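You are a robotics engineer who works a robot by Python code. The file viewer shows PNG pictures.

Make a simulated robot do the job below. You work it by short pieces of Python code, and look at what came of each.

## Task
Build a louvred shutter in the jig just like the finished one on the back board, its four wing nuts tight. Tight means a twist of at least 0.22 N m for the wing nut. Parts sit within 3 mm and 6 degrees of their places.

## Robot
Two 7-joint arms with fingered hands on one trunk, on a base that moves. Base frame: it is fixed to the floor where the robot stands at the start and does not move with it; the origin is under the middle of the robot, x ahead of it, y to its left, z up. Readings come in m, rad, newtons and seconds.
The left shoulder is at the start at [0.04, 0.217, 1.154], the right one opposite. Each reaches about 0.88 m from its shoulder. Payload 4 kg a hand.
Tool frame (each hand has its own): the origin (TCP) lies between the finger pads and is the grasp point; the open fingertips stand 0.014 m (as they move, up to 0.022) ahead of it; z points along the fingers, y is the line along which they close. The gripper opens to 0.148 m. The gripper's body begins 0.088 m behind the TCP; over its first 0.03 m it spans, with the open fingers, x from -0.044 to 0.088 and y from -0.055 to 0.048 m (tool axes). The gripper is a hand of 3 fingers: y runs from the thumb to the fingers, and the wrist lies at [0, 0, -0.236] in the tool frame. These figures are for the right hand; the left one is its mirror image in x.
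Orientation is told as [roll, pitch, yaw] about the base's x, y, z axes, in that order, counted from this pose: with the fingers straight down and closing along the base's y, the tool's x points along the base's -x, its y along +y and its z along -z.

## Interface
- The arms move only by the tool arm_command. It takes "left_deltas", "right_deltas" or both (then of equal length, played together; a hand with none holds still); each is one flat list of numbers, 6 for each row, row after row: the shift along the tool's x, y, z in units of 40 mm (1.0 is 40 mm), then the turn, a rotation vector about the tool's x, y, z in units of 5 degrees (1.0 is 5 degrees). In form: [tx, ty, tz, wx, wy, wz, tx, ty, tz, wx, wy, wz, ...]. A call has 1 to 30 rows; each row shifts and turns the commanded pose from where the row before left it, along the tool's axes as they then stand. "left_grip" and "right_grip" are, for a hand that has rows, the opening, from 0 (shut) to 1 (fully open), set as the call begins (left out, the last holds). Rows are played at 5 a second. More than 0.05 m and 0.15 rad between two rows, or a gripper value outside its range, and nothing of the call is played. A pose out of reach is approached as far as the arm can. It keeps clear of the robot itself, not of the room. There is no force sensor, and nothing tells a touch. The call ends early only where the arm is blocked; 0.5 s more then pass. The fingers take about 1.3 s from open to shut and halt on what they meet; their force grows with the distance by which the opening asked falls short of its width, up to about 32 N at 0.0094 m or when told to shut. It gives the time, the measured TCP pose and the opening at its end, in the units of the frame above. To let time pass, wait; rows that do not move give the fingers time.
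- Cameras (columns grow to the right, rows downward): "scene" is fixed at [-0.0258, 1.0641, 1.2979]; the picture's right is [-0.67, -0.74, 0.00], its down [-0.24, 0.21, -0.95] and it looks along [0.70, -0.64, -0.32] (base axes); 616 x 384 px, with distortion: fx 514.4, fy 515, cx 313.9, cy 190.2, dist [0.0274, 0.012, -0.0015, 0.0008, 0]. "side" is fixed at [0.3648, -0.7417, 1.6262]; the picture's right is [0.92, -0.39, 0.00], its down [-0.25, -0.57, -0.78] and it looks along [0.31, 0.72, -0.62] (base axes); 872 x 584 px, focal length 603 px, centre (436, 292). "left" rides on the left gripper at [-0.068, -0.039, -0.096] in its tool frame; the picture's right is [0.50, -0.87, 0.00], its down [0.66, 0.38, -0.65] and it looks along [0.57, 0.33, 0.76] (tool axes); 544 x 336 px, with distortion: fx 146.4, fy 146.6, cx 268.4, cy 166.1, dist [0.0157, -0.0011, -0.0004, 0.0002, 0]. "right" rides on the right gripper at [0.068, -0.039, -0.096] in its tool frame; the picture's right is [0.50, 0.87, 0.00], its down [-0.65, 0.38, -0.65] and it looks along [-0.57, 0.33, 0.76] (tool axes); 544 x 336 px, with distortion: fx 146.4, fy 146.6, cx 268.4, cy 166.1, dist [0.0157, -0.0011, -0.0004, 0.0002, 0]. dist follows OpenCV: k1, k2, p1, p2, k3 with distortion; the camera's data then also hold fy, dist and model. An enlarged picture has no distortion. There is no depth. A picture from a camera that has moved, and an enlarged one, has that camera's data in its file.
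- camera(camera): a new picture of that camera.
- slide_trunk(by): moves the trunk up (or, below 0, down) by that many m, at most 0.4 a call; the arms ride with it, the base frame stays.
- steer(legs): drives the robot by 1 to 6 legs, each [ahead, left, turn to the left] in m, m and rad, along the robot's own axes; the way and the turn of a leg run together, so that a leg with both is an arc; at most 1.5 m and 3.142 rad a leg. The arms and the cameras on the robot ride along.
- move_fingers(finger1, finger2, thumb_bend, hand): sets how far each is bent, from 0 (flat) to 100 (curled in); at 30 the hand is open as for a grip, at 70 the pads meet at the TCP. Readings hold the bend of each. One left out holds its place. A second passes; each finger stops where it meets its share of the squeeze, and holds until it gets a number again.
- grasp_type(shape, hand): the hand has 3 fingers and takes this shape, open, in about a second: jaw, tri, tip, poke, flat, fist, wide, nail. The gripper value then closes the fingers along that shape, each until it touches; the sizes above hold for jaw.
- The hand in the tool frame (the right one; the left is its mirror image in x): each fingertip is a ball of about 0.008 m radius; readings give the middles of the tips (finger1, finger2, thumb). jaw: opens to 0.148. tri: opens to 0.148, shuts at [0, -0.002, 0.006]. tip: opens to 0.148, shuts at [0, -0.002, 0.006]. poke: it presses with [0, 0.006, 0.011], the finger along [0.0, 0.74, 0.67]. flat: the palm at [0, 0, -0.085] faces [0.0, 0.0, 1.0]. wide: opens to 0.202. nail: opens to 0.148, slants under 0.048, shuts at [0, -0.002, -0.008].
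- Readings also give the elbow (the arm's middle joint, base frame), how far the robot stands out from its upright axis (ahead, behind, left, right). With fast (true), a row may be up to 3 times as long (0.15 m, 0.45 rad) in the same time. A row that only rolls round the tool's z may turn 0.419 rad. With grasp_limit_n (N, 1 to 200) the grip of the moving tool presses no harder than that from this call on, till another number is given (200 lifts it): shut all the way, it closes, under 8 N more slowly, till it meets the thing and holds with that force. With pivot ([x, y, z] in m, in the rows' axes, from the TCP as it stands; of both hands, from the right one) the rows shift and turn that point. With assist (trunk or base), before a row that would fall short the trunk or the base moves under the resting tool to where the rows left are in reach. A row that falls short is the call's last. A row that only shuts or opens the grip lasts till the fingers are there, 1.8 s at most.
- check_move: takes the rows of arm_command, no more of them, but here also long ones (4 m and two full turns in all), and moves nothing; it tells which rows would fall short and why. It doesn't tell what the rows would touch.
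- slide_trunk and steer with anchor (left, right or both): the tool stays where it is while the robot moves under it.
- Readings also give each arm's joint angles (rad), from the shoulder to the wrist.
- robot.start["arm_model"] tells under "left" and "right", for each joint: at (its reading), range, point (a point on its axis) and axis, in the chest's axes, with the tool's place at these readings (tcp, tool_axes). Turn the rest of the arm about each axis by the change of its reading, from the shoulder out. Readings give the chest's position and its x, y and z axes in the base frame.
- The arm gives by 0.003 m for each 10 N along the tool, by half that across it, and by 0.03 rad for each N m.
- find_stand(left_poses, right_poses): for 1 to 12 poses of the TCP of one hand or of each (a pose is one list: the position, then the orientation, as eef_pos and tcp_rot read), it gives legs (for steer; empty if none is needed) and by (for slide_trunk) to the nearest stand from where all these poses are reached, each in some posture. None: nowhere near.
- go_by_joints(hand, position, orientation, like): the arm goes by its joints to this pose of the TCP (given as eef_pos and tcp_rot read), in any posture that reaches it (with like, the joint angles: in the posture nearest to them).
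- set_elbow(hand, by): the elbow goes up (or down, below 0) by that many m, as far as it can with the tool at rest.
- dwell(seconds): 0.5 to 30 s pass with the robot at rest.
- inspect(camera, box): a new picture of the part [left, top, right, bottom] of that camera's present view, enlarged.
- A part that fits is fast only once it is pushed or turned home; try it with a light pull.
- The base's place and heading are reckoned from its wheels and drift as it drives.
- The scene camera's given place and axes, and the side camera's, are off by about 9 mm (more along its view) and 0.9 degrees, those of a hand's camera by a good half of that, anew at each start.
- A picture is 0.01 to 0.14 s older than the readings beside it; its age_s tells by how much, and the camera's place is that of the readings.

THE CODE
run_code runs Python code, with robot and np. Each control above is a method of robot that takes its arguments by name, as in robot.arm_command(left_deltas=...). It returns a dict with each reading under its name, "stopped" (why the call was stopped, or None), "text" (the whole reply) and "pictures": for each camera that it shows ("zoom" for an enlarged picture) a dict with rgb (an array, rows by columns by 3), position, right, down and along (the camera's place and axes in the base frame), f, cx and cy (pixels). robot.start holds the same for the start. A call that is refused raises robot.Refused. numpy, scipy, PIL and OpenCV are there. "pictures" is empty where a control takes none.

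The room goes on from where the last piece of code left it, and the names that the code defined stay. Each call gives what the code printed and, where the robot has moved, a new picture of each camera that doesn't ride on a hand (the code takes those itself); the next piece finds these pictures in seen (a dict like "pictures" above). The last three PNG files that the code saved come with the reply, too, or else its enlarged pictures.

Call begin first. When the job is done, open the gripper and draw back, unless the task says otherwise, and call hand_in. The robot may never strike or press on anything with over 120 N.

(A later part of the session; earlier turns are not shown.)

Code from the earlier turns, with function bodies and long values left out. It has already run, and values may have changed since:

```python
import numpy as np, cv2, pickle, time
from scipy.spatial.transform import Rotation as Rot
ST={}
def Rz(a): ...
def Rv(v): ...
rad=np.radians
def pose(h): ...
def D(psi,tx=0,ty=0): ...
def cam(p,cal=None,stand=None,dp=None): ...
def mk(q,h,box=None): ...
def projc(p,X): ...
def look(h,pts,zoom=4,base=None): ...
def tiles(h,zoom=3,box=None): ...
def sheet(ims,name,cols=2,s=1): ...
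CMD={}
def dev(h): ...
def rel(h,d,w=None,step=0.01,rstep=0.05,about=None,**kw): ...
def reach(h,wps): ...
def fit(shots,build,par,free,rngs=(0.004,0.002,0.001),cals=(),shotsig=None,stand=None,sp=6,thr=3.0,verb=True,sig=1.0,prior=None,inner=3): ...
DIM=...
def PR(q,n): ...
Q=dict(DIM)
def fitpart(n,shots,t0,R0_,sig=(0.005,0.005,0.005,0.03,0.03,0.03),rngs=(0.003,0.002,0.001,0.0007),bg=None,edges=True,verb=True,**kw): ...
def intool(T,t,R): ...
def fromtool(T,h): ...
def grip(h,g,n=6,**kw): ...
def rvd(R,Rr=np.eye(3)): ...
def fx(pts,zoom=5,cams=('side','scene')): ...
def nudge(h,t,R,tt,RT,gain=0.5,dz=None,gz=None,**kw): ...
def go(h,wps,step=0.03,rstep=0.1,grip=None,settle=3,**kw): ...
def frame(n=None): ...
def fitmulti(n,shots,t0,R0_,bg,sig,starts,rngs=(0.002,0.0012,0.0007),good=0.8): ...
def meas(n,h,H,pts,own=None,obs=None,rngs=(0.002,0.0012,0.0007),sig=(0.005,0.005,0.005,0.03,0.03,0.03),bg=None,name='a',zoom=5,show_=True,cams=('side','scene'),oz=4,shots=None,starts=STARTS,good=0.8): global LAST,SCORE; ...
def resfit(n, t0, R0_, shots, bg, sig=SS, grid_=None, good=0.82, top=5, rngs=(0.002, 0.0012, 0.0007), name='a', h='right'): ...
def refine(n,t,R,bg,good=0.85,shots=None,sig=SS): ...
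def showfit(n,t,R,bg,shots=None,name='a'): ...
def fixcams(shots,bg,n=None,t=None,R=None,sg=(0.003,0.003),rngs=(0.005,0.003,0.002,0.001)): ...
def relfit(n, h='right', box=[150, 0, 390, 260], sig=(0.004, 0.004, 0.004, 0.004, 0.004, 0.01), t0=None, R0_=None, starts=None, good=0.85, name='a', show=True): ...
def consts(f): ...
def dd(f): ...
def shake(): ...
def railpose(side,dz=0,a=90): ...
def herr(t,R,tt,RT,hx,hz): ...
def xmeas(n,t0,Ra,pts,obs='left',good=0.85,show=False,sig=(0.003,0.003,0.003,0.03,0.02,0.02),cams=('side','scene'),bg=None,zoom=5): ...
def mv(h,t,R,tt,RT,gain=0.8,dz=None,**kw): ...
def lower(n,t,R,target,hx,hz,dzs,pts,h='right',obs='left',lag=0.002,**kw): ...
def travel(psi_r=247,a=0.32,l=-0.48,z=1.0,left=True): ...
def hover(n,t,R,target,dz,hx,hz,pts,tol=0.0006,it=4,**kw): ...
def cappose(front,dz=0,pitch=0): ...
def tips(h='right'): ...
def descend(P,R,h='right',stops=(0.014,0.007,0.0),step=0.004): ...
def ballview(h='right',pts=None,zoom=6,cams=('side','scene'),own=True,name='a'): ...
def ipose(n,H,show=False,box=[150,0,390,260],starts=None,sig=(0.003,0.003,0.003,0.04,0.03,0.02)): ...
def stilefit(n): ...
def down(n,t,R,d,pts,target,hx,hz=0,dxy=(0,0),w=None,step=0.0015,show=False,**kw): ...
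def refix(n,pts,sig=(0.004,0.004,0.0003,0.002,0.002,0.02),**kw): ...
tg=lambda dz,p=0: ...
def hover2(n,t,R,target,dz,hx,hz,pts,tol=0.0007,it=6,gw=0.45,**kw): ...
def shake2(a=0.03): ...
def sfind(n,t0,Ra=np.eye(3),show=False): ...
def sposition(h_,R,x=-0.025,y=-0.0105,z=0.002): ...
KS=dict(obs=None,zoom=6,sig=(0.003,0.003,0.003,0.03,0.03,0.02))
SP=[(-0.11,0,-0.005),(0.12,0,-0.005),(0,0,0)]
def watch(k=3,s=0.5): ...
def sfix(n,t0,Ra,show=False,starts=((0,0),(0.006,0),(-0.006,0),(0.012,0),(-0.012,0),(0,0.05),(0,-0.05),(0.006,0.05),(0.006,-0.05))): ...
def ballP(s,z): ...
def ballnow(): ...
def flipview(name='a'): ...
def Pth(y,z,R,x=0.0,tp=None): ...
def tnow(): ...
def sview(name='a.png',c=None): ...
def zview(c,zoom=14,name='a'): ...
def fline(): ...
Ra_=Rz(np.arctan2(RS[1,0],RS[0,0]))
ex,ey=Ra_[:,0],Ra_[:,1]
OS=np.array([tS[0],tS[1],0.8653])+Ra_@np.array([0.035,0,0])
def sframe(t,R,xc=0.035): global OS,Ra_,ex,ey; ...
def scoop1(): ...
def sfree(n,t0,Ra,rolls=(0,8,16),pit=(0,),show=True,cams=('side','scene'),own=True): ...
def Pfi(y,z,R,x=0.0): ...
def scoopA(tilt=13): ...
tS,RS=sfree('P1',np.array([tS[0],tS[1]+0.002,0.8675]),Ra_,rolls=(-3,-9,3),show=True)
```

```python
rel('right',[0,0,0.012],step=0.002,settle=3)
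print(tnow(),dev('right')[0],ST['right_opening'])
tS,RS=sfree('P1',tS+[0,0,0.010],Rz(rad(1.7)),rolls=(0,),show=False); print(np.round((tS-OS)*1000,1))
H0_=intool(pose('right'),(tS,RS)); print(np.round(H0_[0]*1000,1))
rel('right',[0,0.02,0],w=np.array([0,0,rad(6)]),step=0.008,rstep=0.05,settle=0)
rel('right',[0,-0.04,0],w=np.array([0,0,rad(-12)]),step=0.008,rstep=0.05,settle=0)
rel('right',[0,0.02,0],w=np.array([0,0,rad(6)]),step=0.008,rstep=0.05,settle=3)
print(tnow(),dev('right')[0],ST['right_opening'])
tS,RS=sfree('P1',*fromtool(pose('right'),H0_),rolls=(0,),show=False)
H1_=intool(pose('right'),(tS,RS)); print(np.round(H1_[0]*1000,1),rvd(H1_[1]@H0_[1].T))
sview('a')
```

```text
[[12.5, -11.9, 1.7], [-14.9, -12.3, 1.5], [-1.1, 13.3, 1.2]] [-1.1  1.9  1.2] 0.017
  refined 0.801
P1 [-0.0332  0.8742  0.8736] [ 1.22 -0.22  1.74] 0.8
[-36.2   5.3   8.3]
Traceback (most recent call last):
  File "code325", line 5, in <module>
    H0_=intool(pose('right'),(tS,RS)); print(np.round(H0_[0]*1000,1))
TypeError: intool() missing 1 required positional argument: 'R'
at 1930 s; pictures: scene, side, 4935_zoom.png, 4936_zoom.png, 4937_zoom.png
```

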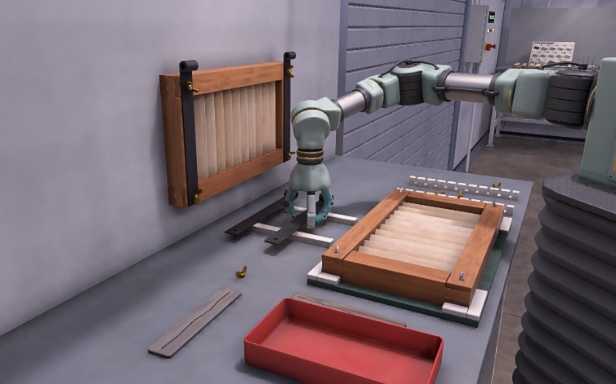

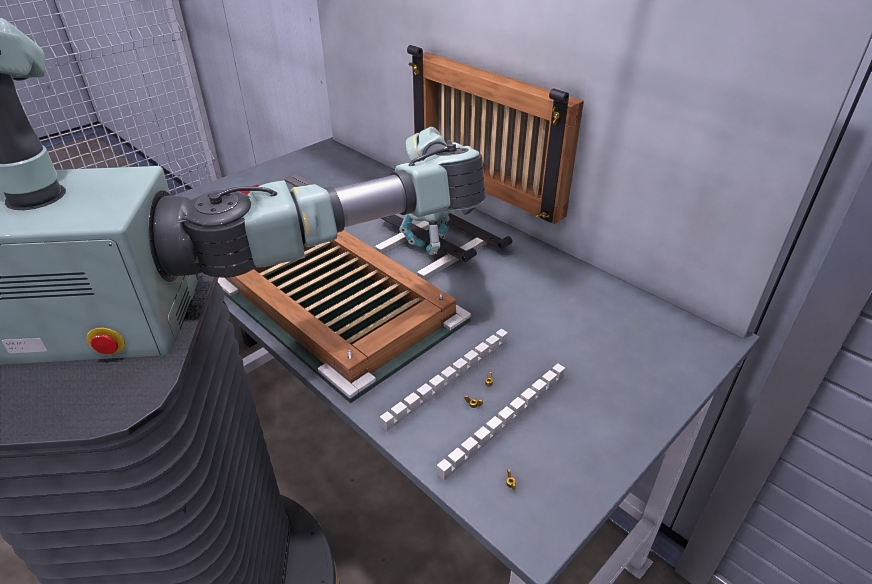

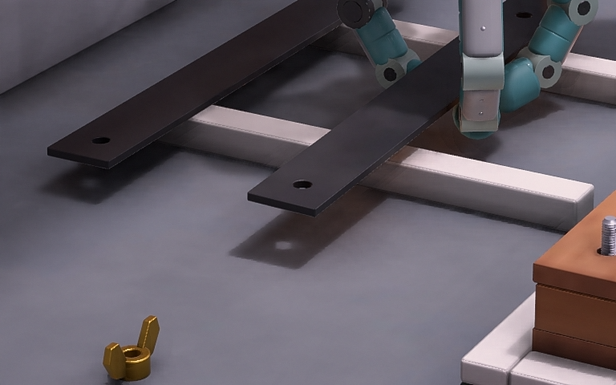

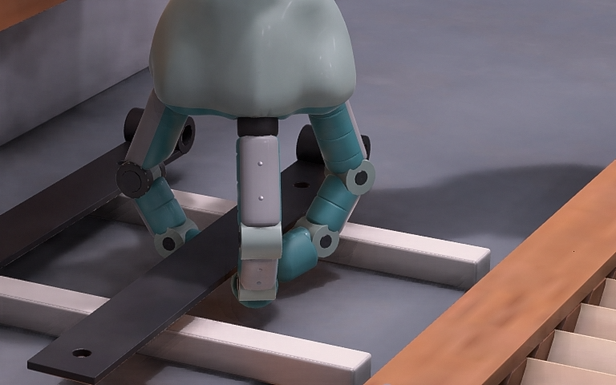

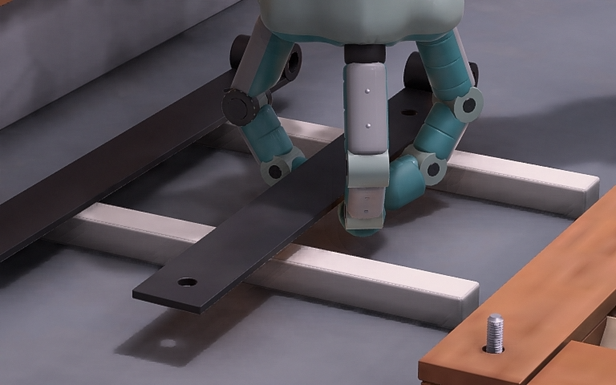

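```python
c_=tS+RS@np.array([0.035,0,0])
rel('right',[0,0,0.0],w=ex*rad(11),about=c_,step=0.003,rstep=0.03,settle=2)
print(tnow())
grip('right',0.008/0.148,5,grasp_limit_n=6)
print(tnow())
rel('right',[0,0,0.0],w=-ex*rad(11),about=c_,step=0.003,rstep=0.03,settle=2)
print(tnow(),ST['right_opening'])
tS,RS=sfree('P1',tS+[0,-0.004,0.001],Rz(rad(1.7)),rolls=(0,-6),show=False); print(np.round((tS+RS@[0.035,0,0]-OS)*1000,1))
H0_=intool(pose('right'),tS,RS); print(np.round(H0_[0]*1000,1))
sview('a')
```

```text
[[13.1, -11.8, 0.3], [-14.3, -12.1, 0.2], [-0.5, 13.1, 4.7]]
grip 0.0067 [[0.0073, 0.0043, -0.0091], [-0.007, 0.0051, -0.0104], [0.0005, -0.0112, -0.0095]] [-0.7  0.2  3.9] [1.9 3.1 3.7]
[[6.6, -7.6, 2.2], [-7.7, -8.7, 3.3], [-0.3, 7.5, 5.4]]
[[7.6, -9.8, 2.2], [-11.2, -10.2, 1.5], [-1.8, 6.7, 2.1]] 0.0072
  refined 0.777
P1 [-0.0285  0.8745  0.8749] [ 0.5  -1.9   0.04] 0.78
[ 3.4  5.6 10.7]
[-30.  -11.  -15.7]
at 1936 s; pictures: scene, side, a.png
```

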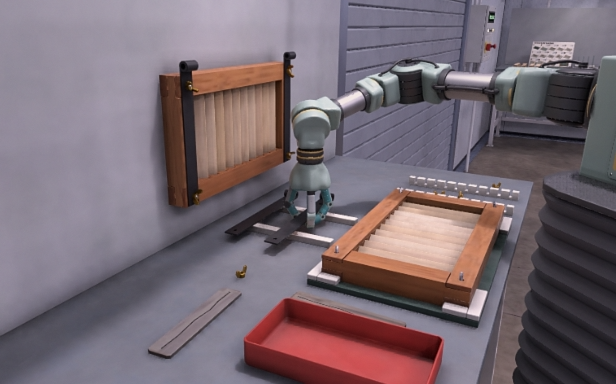

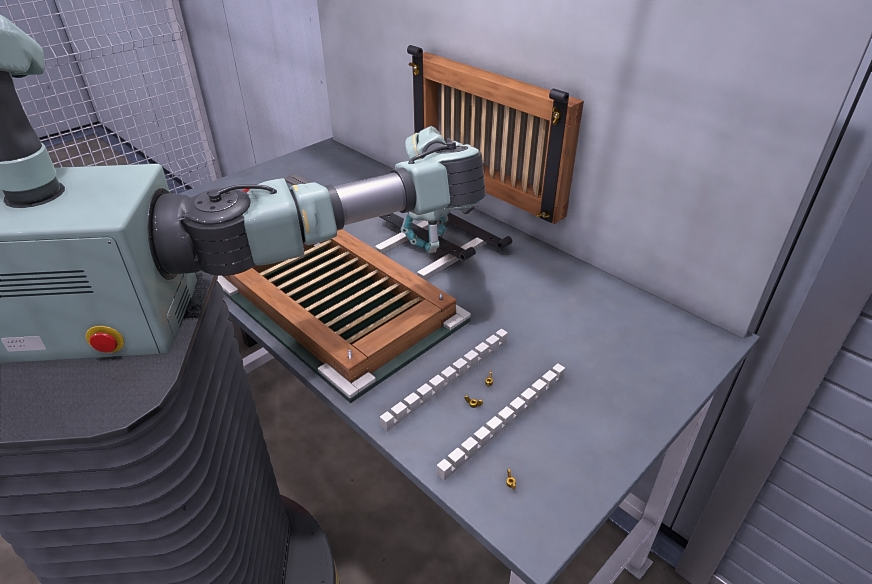

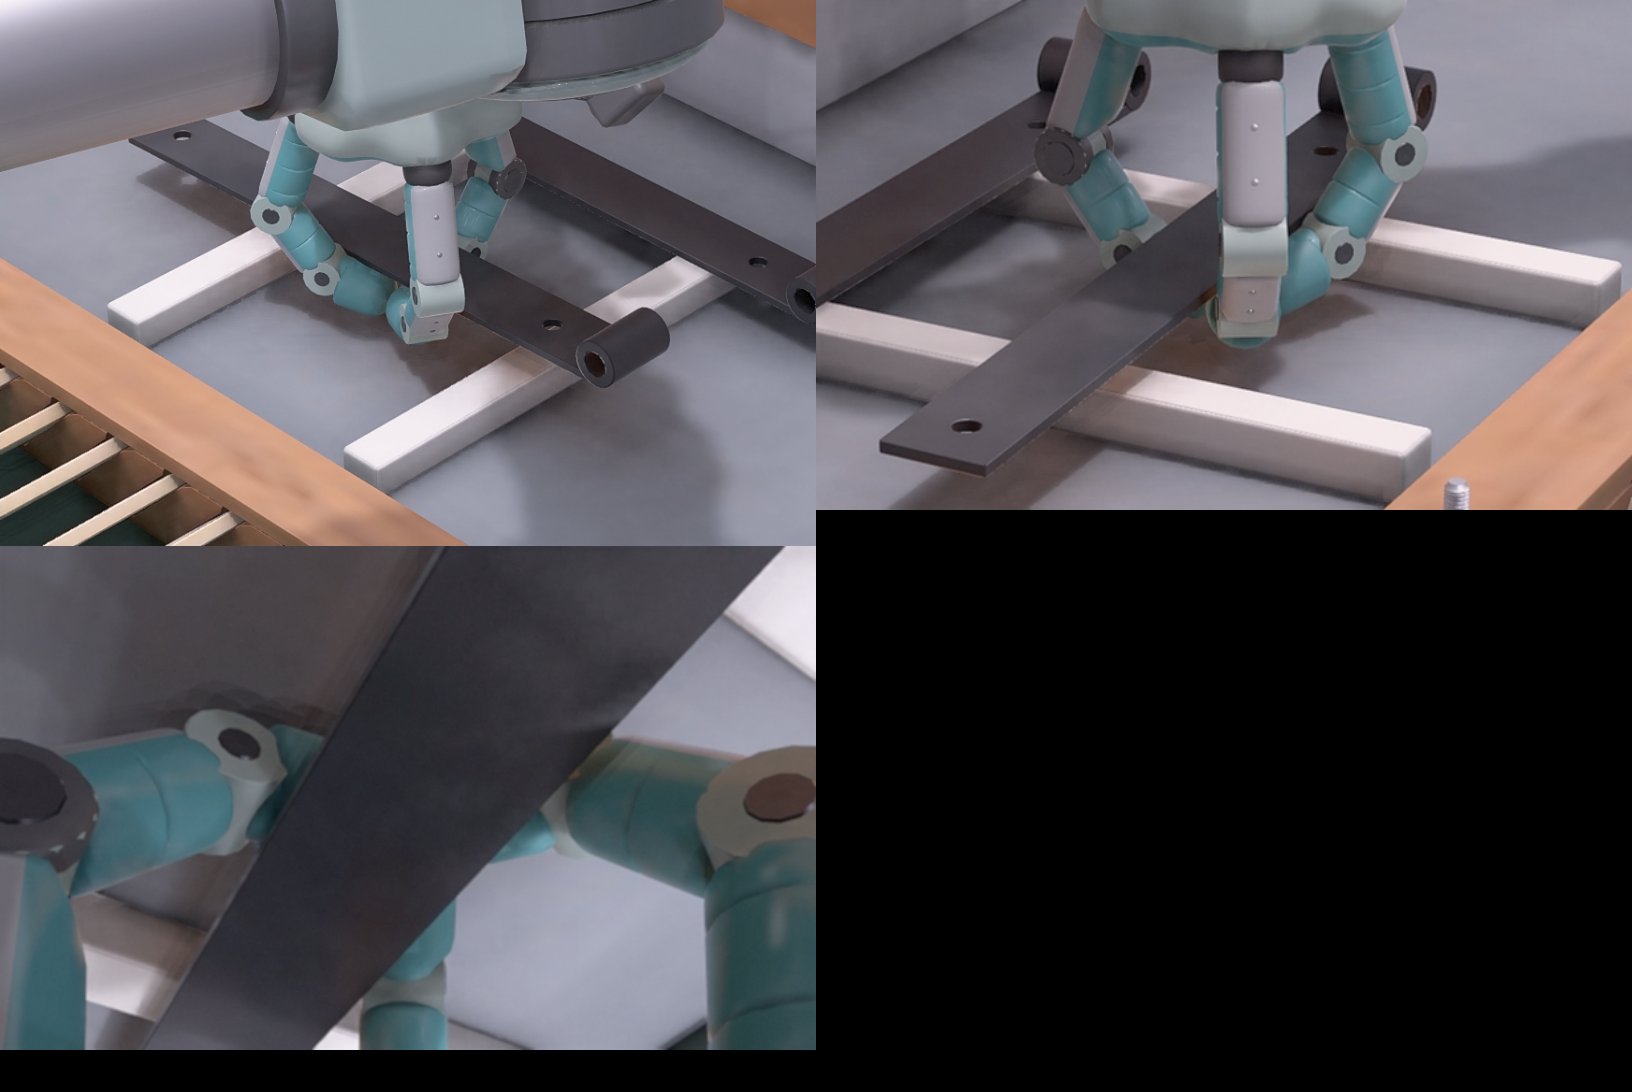

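```python
dd(ipose); dd(relfit); dd(xmeas); dd(hover2); dd(down); dd(mv); dd(herr); print(KS, SP)
Hq=(np.array([-0.036,-0.007,-0.0165]),H0_[1])
res=ipose('P1',Hq,show=True)
print(res)
```

```text
ipose pose 'right' () =>T; fromtool T, H () =>t0, Ra; relfit n, box t0, Ra sig, show starts ((0, 0, 0, 0, 0, 0), (0, 0.0015, 0, 0, 0, 0), (0, -0.0015, 0, 0, 0, 0), (0, 0, -0.002, 0, 0, 0), (0, 0, 0.002, 0, 0, 0), (0, 0.003, 0, 0, 0, 0), (0, -0.003, 0, 0, 0, 0), (0, 0, -0.002, 0, 0.03, 0), (0, 0, -0.002, 0, -0.03, 0)) ('box', 't0', 'R0_', 'sig', 'show', 'starts') () =>t, R; =>T; intool T, t R () =>H, H; 1 (0, 0) 0 bool(>) np diag|self (1, -1, -1.0) () np diag|self (-1, 1, -1.0) () =>B; print '   H' np round|self H 0 1000 * 1 () rvd H 1 B @ () ST 'right_fingertips' () H
relfit tiles h 3 box ('zoom', 'box') () =>ps; t0 PR Q n () =>t0, R0_; M () =>bg; starts ((0, 0, 0, 0, 0, 0), (0, 0.002, 0, 0, 0, 0), (0, -0.002, 0, 0, 0, 0), (0, 0, 0.003, 0, 0, 0), (0, 0, -0.003, 0, 0, 0), (0, 0.002, 0.003, 0, 0, 0), (0.003, 0, 0, 0, 0, 0), (-0.003, 0, 0, 0, 0, 0)) =>st; fitmulti n, ps t0, R0_ bg, sig st (0.003, 0.0015, 0.0007) good () =>r; print '  relfit' r x =>x; round float x 0 () 2 () =>x; np round|self r 0 1 t0 - 1000 * 1 () rvd r 0 2 R0_ () () show showfit n, r 0 1 r 0 2 bg, ps name ('shots', 'name') () r 0 1 r 0 2 toolW ps 0 () =>x;
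xmeas bg frame n () =>bg; meas n None t0, Ra pts None obs, bg False (0.003, 0.0015, 0.0007) good (0, 0, 0, 0, 0, 0) sig, cams zoom ('own', 'obs', 'bg', 'show_', 'rngs', 'good', 'starts', 'sig', 'cams', 'zoom') () =>t, R; obs fixcams LAST bg, n t, R () refine n, t R, bg good, sig ('sig',) () =>a; a 0 good bool(<) refine n, t0 Ra, bg good, sig ('sig',) () =>b; b 0 a 0 bool(>) b =>a; a 0 globals () 'SCORE' =>; show showfit n, a 1 a 2 bg () a 1 a 2
hover2 range it () =>i; target dz () =>tt, RT; intool pose 'right' () t, R () =>Hm; Rot from_matrix|self RT, R T @ () as_rotvec|self () gw * =>w; tt, t - np array|self (0.8, 0.8, 1.0) () * =>d; rel 'right' d w t 0.004 4 ('about', 'step', 'settle') () xmeas n fromtool pose 'right' () Hm () pts () kw () =>t, R; herr t, R target 0 () hx hz () () =>e; np hypot|self e None None 0 e None None 1 () max|self () tol bool(<) SCORE 0.75 bool(>) t, R True t, R False
down intool pose 'right' () t, R () =>Hm; rel 'right' dxy 0 dxy 1 d w, w t None step 3 ('w', 'about', 'step', 'settle') () fromtool pose 'right' () Hm () =>tp, Rp; xmeas n, tp Rp, pts 'show' show kw () =>t, R; herr t, R target 0 () hx hz () () =>e; print '  pred z %.1f' tp 2 target 0 () 0 2 - 1000 * % tips () tolist|self () () t, R e
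mv pose h () =>T0; intool T0, t R () =>Hm; nudge h, t R, tt RT gain, dz ('gain', 'dz') kw () fromtool pose h () Hm ()
herr (-1, 1) s =>s, t; R np array|self s, hx * 0 hz () @ + tt, RT np array|self s, hx * 0 hz () @ + - =>e; =>s; print '  hole errors mm' np round|self e 0 1000 * 1 () np round|self e 1 1000 * 1 () 'rot' rvd RT T R @ () () np array|self e () =>s;
{'obs': None, 'zoom': 6, 'sig': (0.003, 0.003, 0.003, 0.03, 0.03, 0.02)} [(-0.11, 0, -0.005), (0.12, 0, -0.005), (0, 0, 0)]
  relfit [0.93] [1.8 2.6 0.3] [2.09 0.05 0.2 ]
   H [-33.6  -7.8 -16. ] [2.89 1.73 0.23] [[0.0091, 0.0046, -0.0082], [-0.0097, 0.005, -0.0076], [-0.0003, -0.0119, -0.0082]]
(array([-0.0336, -0.0078, -0.016 ]), array([[ 0.9995,  0.0033, -0.0303],
       [ 0.0048, -0.9987,  0.0504],
       [-0.0301, -0.0505, -0.9983]]))
at 1936 s; pictures: a.png
```

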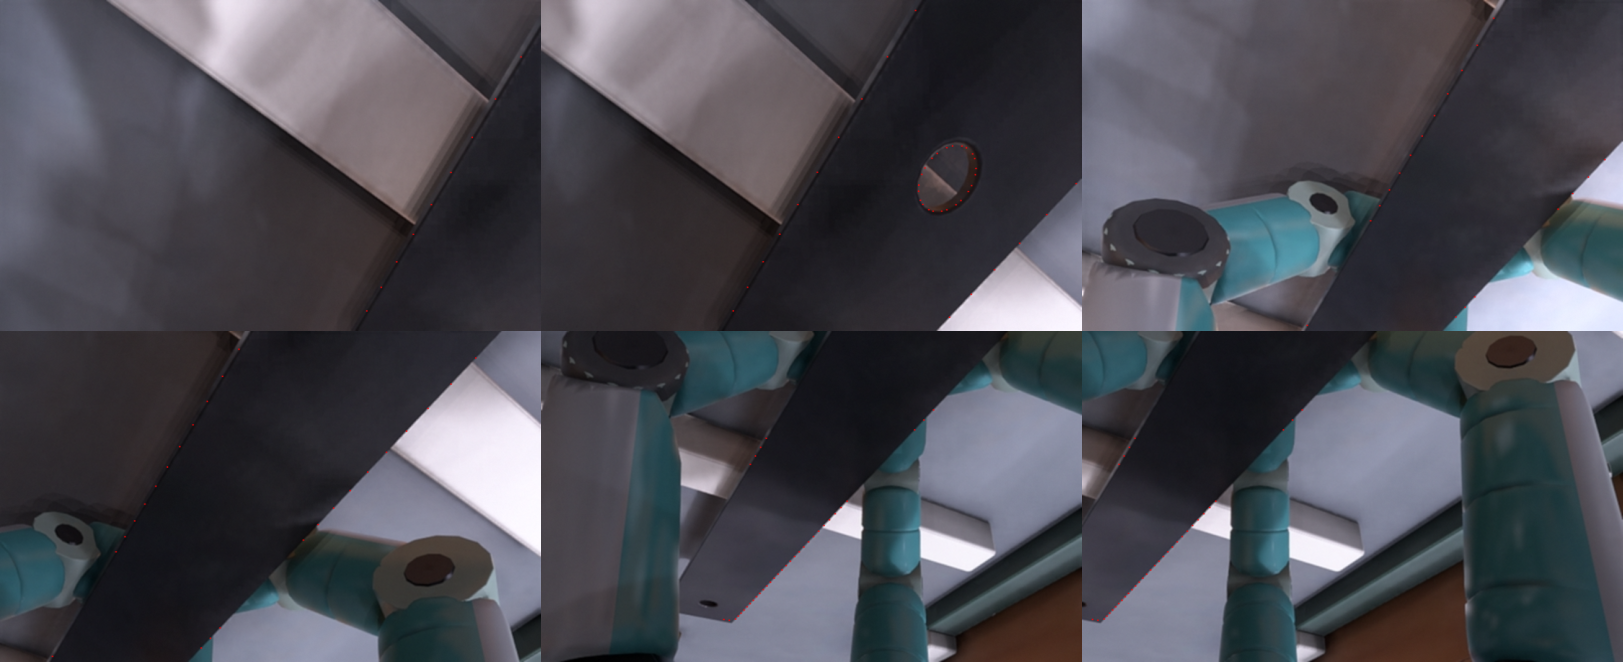

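```python
H0_=res
rel('right',[0,0.02,0],w=np.array([0,0,rad(8)]),step=0.006,rstep=0.04,settle=0)
rel('right',[0,-0.04,0],w=np.array([0,0,rad(-16)]),step=0.006,rstep=0.04,settle=0)
rel('right',[0,0.02,0],w=np.array([0,0,rad(8)]),step=0.006,rstep=0.04,settle=3)
print(tnow(),dev('right')[0],ST['right_opening'])
H1_=ipose('P1',H0_,show=False)
sview('a')
```

```text
[[8.5, -8.3, 2.7], [-10.3, -8.7, 2.1], [-0.8, 8.2, 2.5]] [-0.5  1.5  2.3] 0.0072
  relfit [0.9] [ 0.2 -1.  -2.5] [-4.02 -0.46 -0.27]
   H [-33.1  -6.9 -13.2] [-1.14  1.97  0.34] [[0.0091, 0.0046, -0.0082], [-0.0097, 0.005, -0.0076], [-0.0003, -0.0119, -0.0082]]
at 1940 s; pictures: scene, side, a.png
```

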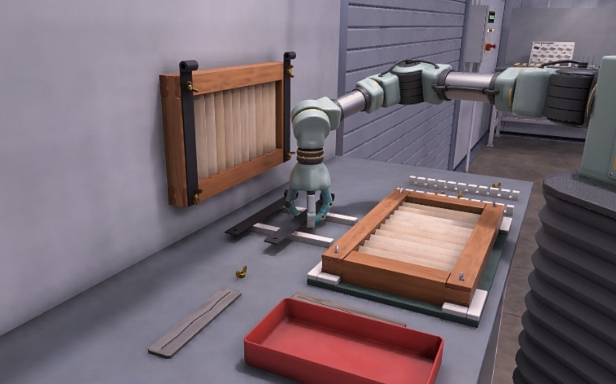

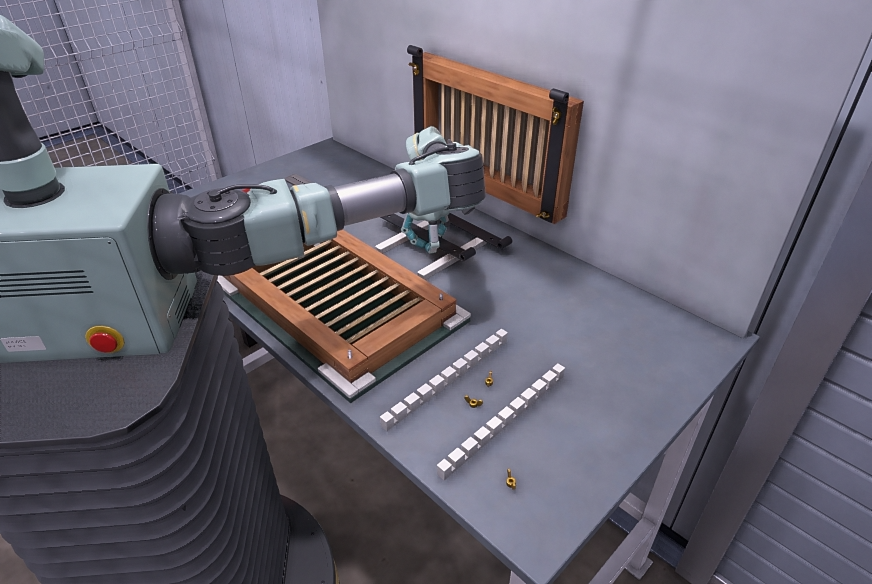

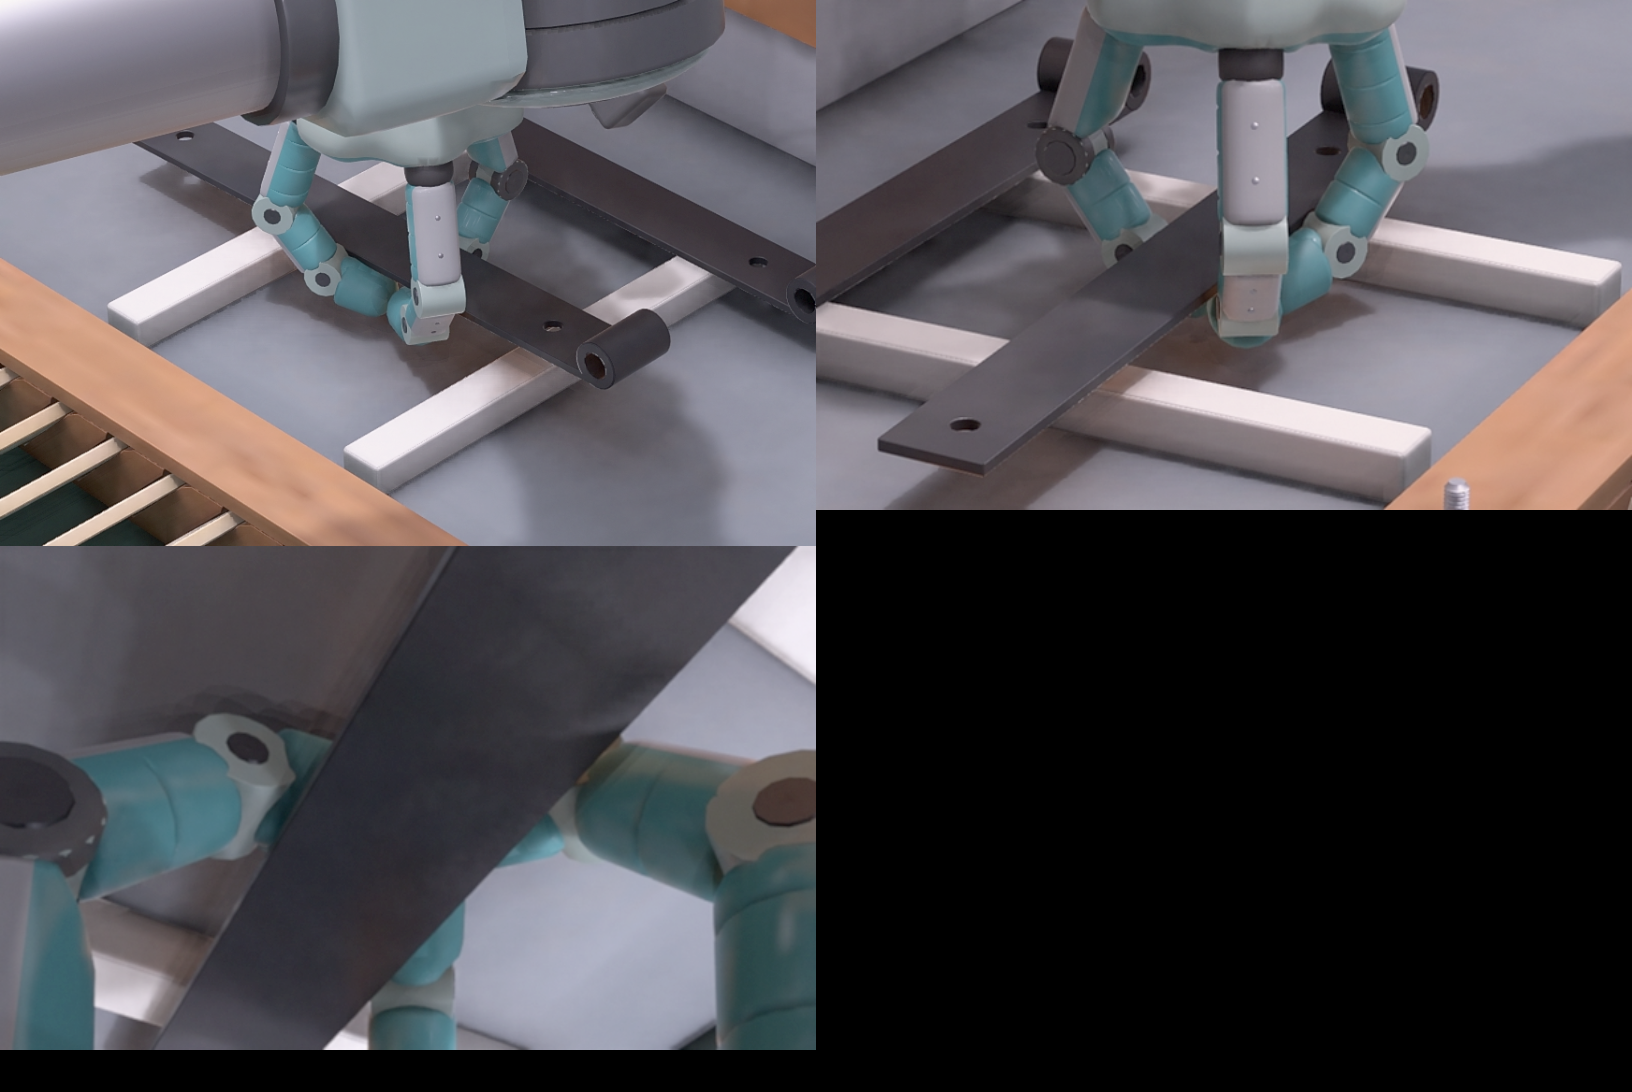

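```python
H0_=(np.array([-0.034,-0.0075,-0.0155]),H1_[1]@Rv([rad(1.5),0,0]) if False else H0_[1])
P_,R_=CMD['right']
wps_=[(np.array([P_[0],P_[1]-0.005,0.93]),R_),(np.array([-0.09,0.77,0.93]),D(315)),(np.array([-0.1905,0.634,0.93]),D(360))]
print(reach('right',wps_))
go('right',wps_[:1],step=0.005,rstep=0.04,settle=1)
print(tips().tolist())
go('right',wps_[1:2],step=0.007,rstep=0.04,settle=1)
print(tips().tolist())
```

```text
(True, 'every row is in reach')
[[0.0091, 0.0046, -0.0082], [-0.0097, 0.005, -0.0076], [-0.0003, -0.0119, -0.0082]]
[[0.0091, 0.0046, -0.0082], [-0.0097, 0.005, -0.0076], [-0.0003, -0.0119, -0.0082]]
at 1948 s; pictures: scene, side
```

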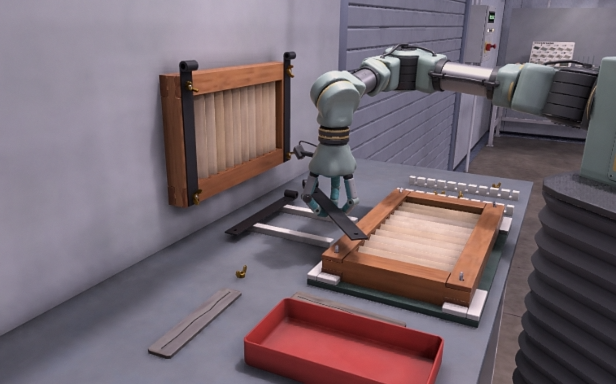

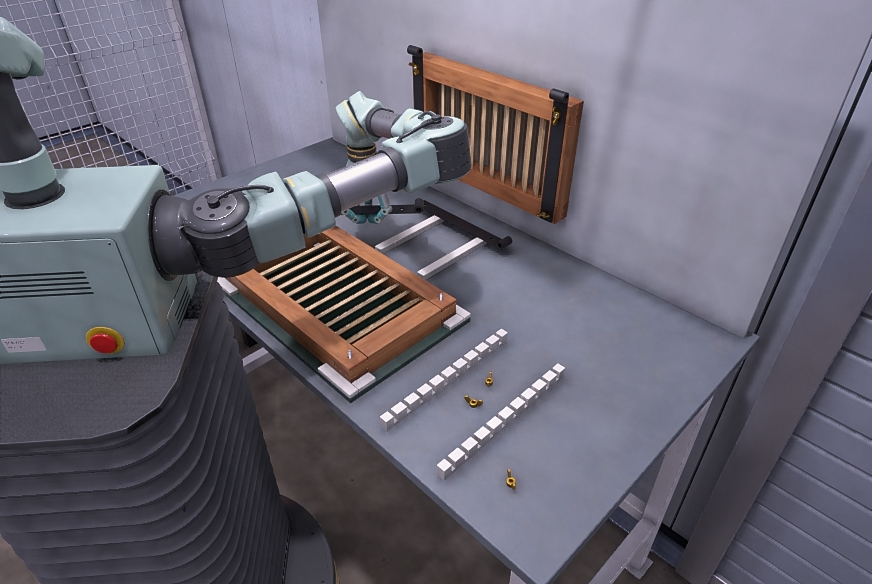

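```python
go('right',wps_[2:3],step=0.007,rstep=0.04,settle=2)
print(tips().tolist(),ST['right_joint angles'],dev('right'))
tq,Rq=fromtool(pose('right'),H0_); print(tq,rvd(Rq))
def boltpos():
    out=[]
    for n in ('SA','SB'):
        t,R=PR(Q,n)
        for s in (-1,1): out.append(t+R@np.array([s*0.198,0,0]))
    return np.array(out)
print(boltpos(),DIM['bx'],Q.get('bx'),Q.get('bz'),Q.get('phr'),Q.get('br'),Q.get('ph'))
def hview(pts,name='a',own=True,z1=8,z2=4):
    ims=[]
    for s in fx(pts=pts,zoom=z1,cams=('scene',)):
        p=s[0]; ims.append(cv2.resize(p['rgb'],(816,504)))
    if own:
        for q in pts:
            p=look('right',q,zoom=z2)[0]; ims.append(cv2.resize(p['rgb'],(816,504)))
    ims=[np.clip(255*(im/255.)**0.7,0,255).astype(np.uint8) for im in ims]
    sheet(ims,name,cols=2)
BL=[np.array([-0.198,0.7097,0.925]),np.array([-0.198,0.4897,0.925])]
hview(BL)
```

```text
[[0.0091, 0.0046, -0.0082], [-0.0097, 0.005, -0.0076], [-0.0003, -0.0119, -0.0082]] [1.78, 0.824, -1.873, 2.0, -1.998, 1.648, -0.042] (array([-2.4,  0.1,  1.5]), array([-2. , -1. , -3.9]))
[-0.2005  0.6002  0.9471] [ 3.49  0.95 89.51]
[[-0.198   0.7097  0.8614]
 [ 0.198   0.7096  0.8615]
 [-0.1982  0.4898  0.8616]
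 [ 0.1978  0.4897  0.8618]] 0.2 0.19810413265071503 0.06 0.0037685162877874956 0.0028 0.11008457495174515
at 1954 s; pictures: scene, side, a.png
```

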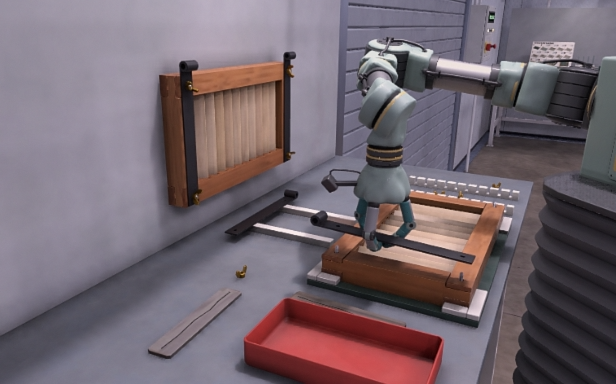

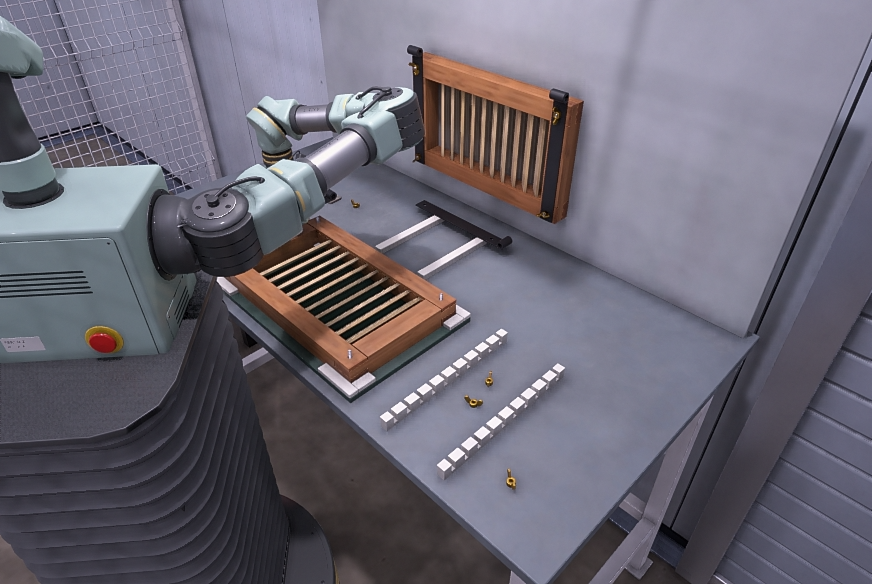

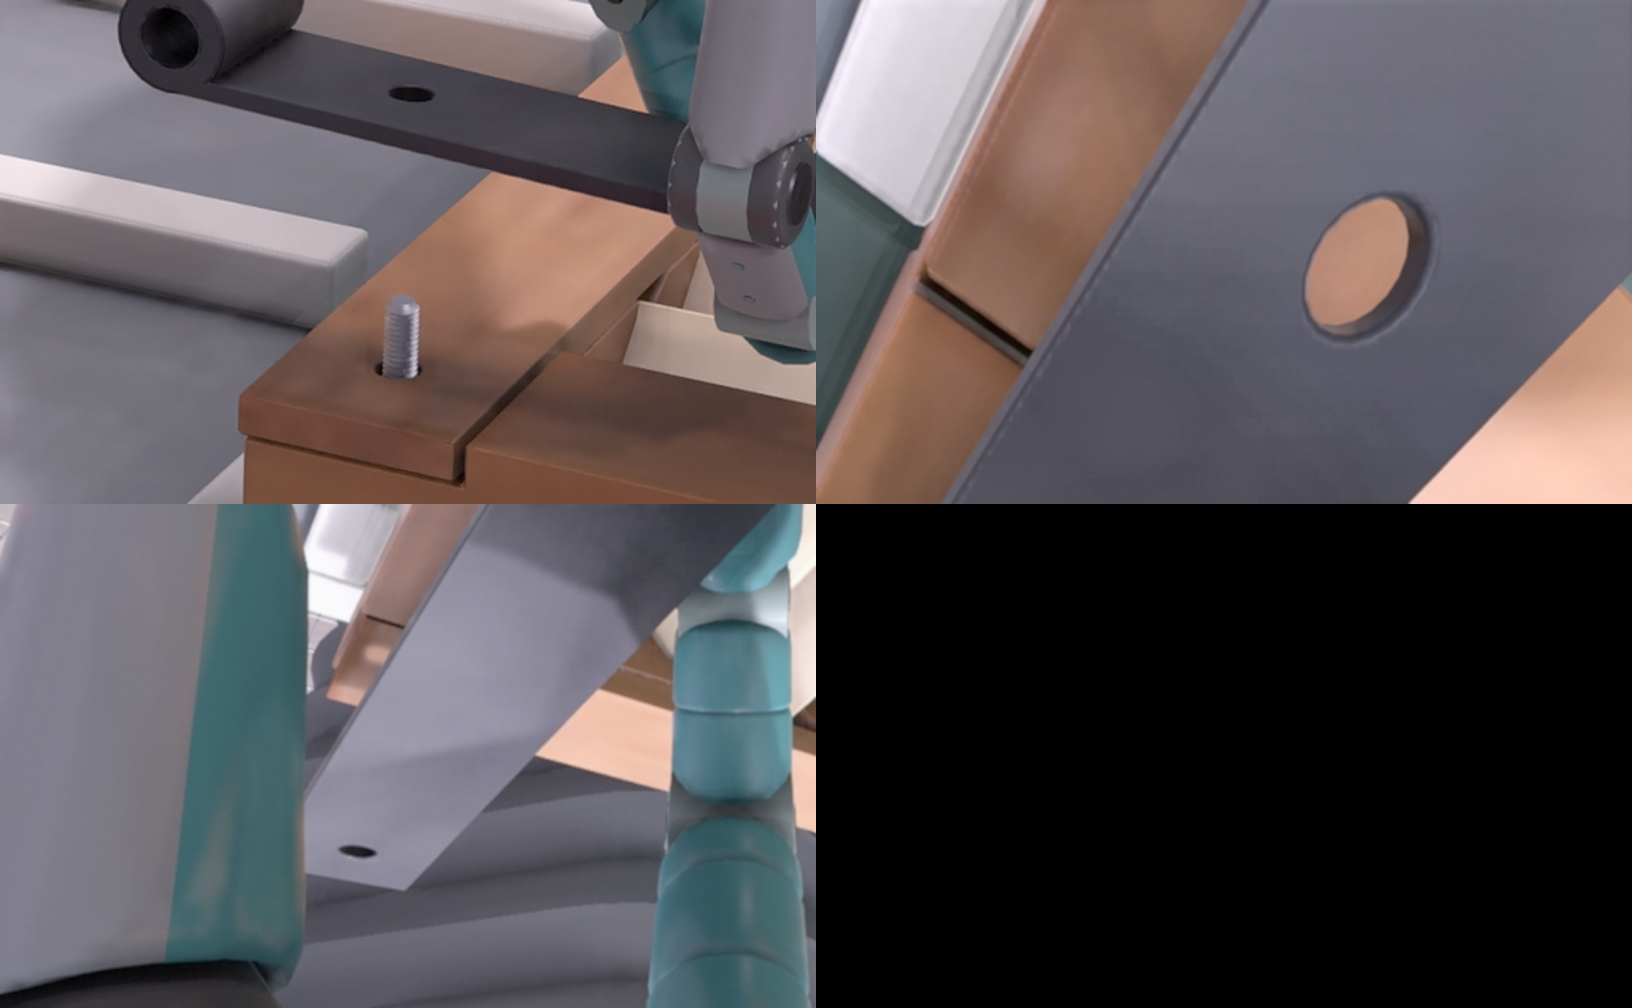

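```python
dd(meas); dd(refine); dd(fixcams); dd(fitmulti); dd(nudge); dd(frame)
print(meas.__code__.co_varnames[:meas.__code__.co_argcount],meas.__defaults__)
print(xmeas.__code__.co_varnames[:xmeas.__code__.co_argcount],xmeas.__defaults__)
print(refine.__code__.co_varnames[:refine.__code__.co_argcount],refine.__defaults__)
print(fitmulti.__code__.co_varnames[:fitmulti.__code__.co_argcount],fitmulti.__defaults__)
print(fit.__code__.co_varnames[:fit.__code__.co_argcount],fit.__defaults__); dd(fit); dd(fitpart); dd(resfit); dd(cam); dd(projc); dd(look); dd(mk)
```

```text
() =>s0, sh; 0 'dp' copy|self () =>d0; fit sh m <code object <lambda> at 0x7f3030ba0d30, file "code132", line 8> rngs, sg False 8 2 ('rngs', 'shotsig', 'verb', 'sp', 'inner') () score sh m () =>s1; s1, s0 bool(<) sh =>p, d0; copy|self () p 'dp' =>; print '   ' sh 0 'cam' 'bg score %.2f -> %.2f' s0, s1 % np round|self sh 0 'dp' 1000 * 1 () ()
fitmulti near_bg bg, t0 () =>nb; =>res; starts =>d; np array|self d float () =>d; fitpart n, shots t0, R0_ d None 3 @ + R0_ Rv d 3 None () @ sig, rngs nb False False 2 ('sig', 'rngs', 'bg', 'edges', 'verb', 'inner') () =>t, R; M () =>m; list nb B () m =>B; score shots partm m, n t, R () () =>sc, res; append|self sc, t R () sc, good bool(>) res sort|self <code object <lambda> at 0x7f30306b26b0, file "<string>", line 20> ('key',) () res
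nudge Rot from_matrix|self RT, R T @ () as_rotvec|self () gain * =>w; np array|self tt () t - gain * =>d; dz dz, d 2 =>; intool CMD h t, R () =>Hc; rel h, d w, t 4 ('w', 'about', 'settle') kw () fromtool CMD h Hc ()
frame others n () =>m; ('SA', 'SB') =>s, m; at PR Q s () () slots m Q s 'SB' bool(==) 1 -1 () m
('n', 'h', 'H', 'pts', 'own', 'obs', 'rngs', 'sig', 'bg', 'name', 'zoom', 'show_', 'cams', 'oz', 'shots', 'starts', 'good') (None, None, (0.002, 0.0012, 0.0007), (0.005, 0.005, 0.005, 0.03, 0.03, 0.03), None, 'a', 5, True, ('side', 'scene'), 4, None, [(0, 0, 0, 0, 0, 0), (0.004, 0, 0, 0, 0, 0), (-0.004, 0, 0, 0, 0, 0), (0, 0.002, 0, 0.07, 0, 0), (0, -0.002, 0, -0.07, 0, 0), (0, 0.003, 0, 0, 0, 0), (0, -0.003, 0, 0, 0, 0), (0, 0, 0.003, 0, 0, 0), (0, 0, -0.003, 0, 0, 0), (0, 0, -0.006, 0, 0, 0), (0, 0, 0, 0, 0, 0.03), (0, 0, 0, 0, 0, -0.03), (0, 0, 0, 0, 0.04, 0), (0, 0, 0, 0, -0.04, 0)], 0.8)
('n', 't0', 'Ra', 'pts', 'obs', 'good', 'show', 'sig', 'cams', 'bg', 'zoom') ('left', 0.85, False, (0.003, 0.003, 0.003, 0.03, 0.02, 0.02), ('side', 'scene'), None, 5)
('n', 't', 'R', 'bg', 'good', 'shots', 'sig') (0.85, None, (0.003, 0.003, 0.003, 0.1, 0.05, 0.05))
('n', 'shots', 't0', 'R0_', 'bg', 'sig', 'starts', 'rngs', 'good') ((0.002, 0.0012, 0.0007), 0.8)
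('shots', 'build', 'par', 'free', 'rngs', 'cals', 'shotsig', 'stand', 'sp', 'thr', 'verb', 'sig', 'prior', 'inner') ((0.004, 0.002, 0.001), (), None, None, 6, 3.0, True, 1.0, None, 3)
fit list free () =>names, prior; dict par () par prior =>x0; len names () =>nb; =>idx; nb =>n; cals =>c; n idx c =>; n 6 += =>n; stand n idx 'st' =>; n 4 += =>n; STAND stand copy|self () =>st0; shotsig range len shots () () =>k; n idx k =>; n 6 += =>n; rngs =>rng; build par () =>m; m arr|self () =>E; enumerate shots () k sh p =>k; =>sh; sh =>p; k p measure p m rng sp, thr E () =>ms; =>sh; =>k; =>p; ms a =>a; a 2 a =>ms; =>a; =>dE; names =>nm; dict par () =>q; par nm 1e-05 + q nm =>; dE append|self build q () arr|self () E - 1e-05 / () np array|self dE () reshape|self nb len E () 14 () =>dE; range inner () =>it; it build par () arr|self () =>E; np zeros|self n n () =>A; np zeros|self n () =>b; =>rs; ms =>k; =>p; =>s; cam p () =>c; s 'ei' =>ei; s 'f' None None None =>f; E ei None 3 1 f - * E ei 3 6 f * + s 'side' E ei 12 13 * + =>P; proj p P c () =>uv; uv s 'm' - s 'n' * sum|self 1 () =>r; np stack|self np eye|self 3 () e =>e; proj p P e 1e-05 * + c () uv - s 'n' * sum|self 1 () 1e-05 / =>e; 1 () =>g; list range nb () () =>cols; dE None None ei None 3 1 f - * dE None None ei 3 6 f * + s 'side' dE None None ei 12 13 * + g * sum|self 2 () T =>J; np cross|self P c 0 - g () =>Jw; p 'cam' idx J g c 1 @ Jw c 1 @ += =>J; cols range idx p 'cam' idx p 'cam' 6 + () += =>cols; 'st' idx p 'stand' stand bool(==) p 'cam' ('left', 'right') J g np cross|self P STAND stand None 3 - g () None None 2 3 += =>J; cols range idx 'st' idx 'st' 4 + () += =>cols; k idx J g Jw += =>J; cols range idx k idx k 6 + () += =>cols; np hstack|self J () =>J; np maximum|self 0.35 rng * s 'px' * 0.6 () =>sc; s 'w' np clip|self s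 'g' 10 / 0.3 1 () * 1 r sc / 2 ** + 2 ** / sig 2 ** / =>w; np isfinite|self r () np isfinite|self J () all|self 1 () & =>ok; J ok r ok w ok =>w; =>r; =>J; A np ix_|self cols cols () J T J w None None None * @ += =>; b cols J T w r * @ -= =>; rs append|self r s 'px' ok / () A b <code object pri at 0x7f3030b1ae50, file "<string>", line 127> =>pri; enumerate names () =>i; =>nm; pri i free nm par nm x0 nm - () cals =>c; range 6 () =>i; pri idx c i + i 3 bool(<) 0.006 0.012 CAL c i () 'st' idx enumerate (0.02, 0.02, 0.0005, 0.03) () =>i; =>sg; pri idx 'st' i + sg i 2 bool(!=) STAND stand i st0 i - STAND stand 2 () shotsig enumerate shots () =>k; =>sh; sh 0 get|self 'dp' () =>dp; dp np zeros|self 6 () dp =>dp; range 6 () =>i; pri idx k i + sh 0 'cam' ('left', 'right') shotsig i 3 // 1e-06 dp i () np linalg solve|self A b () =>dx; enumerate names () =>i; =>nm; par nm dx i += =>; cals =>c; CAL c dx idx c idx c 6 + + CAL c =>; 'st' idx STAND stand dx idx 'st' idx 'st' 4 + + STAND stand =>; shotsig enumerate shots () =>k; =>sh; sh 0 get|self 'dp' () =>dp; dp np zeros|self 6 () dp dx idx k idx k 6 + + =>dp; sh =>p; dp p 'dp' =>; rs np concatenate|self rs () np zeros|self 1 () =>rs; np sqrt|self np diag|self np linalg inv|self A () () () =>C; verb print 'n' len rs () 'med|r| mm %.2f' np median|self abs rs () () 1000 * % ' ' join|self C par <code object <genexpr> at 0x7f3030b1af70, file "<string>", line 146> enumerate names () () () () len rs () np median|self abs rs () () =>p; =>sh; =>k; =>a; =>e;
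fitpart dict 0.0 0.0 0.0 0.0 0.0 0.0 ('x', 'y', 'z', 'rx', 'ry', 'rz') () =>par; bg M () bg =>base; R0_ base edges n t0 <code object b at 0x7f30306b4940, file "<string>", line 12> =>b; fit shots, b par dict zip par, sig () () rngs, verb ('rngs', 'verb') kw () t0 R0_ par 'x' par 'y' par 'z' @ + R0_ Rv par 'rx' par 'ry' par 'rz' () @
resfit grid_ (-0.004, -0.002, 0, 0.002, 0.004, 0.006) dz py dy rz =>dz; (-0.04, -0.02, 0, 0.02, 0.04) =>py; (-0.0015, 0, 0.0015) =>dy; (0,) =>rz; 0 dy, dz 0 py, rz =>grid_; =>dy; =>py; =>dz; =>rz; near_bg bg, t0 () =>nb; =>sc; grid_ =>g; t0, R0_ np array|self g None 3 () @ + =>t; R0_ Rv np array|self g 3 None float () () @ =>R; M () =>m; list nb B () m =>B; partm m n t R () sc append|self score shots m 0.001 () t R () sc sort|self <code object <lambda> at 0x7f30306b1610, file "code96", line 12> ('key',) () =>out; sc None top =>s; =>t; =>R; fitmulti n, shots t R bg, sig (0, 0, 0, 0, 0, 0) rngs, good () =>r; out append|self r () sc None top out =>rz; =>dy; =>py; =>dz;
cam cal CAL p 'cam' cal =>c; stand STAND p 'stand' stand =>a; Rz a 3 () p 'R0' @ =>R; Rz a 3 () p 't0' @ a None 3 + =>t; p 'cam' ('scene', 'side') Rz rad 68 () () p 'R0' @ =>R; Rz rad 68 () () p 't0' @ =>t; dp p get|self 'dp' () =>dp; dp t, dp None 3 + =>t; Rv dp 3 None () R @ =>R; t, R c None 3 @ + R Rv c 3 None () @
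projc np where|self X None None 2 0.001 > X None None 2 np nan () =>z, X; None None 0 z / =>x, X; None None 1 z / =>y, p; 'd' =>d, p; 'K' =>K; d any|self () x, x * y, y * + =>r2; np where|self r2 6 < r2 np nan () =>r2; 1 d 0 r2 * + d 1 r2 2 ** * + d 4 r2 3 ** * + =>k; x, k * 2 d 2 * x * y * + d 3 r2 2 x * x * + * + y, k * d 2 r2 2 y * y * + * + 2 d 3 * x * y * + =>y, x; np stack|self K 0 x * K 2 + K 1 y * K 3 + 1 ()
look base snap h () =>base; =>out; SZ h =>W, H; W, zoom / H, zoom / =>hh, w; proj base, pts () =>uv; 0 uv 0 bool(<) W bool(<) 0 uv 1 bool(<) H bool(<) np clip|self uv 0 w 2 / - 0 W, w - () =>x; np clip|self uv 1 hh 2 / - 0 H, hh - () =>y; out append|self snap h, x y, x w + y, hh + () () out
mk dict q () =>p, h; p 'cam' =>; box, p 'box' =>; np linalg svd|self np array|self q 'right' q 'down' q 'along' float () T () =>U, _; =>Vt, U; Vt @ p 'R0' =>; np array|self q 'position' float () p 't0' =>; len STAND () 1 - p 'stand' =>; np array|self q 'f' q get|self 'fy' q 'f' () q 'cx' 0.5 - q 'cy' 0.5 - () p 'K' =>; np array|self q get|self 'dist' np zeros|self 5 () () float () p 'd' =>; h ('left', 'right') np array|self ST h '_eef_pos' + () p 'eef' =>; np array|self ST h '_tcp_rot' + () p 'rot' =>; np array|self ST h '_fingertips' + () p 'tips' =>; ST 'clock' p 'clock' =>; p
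at 1954 s; pictures: none, as the robot has not moved
```

```python
def starget(side):
    b=boltpos(); b=b[b[:,0]*side>0]; b=b[np.argsort(b[:,1])]
    d=b[1]-b[0]; return np.array([b[:,0].mean(),b[:,1].mean(),0.9047]),Rz(np.arctan2(d[1],d[0]))
def bmeas(n,t0,Ra,side,cams=('scene','side'),show=True,own=True,obs=None,sig=(0.003,0.003,0.003,0.04,0.02,0.02),multi=True):
    bg=frame(n)
    pts=[t0+Ra@np.array(p) for p in [(-0.11,0,-0.008),(0.115,0,-0.008)]]
    sh=fx(pts=pts,zoom=6,cams=cams)
    if own: sh=sh+[tiles('right',zoom=3,box=(130,0,410,280))]
    if obs: sh=sh+[look(obs,pts[0],zoom=3)+look(obs,pts[1],zoom=3)]
    fixcams(sh,bg,n,t0,Ra)
    st=[(0,0,0,0,0,0),(0.002,0,0,0,0,0),(-0.002,0,0,0,0,0),(0,0.002,0,0,0,0),(0,-0.002,0,0,0,0),(0,0,0.002,0,0,0),(0,0,-0.002,0,0,0)] if multi else [(0,0,0,0,0,0)]
    r=fitmulti(n,sh,t0,Ra,bg,sig,st,(0.003,0.0015,0.0007),0.88)
    t,R=r[0][1],r[0][2]
    fixcams(sh,bg,n,t,R)
    a=refine(n,t,R,bg,0.85,shots=sh,sig=sig)
    t,R=a[1],a[2]
    if show: showfit(n,t,R,bg,shots=sh)
    tt,RT=starget(side)
    e=herr(t,R,tt,RT,0.11,0.0)
    globals()['LASTS']=sh
    return t,R,e
tt,RT=starget(-1); print(tt,rvd(RT))
tq,Rq=fromtool(pose('right'),H0_)
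w_=Rot.from_matrix(RT@Rq.T).as_rotvec(); print(np.round(np.degrees(w_),2))
w_[1]=0
rel('right',tt+[0,0,0.026]-tq,w=w_,about=tq,step=0.004,rstep=0.02,settle=3)
tq,Rq=fromtool(pose('right'),H0_)
tS,RS,e=bmeas('P1',tq,Rq,-1)
```

```text
[-0.1981  0.5998  0.9047] [ 0.    0.   89.93]
[-1.62 -2.83  0.38]
Traceback (most recent call last):
  File "code332", line 29, in <module>
    tS,RS,e=bmeas('P1',tq,Rq,-1)
            ~~~~~^^^^^^^^^^^^^^^
  File "code332", line 11, in bmeas
    fixcams(sh,bg,n,t0,Ra)
    ~~~~~~~^^^^^^^^^^^^^^^
  File "code132", line 7, in fixcams
    s0=score([sh],m); d0=sh[0]['dp'].copy()
                         ~~~~~^^^^^^
KeyError: 'dp'
at 1956 s; pictures: scene, side, 4996_zoom.png, 4997_zoom.png, 4998_zoom.png
```

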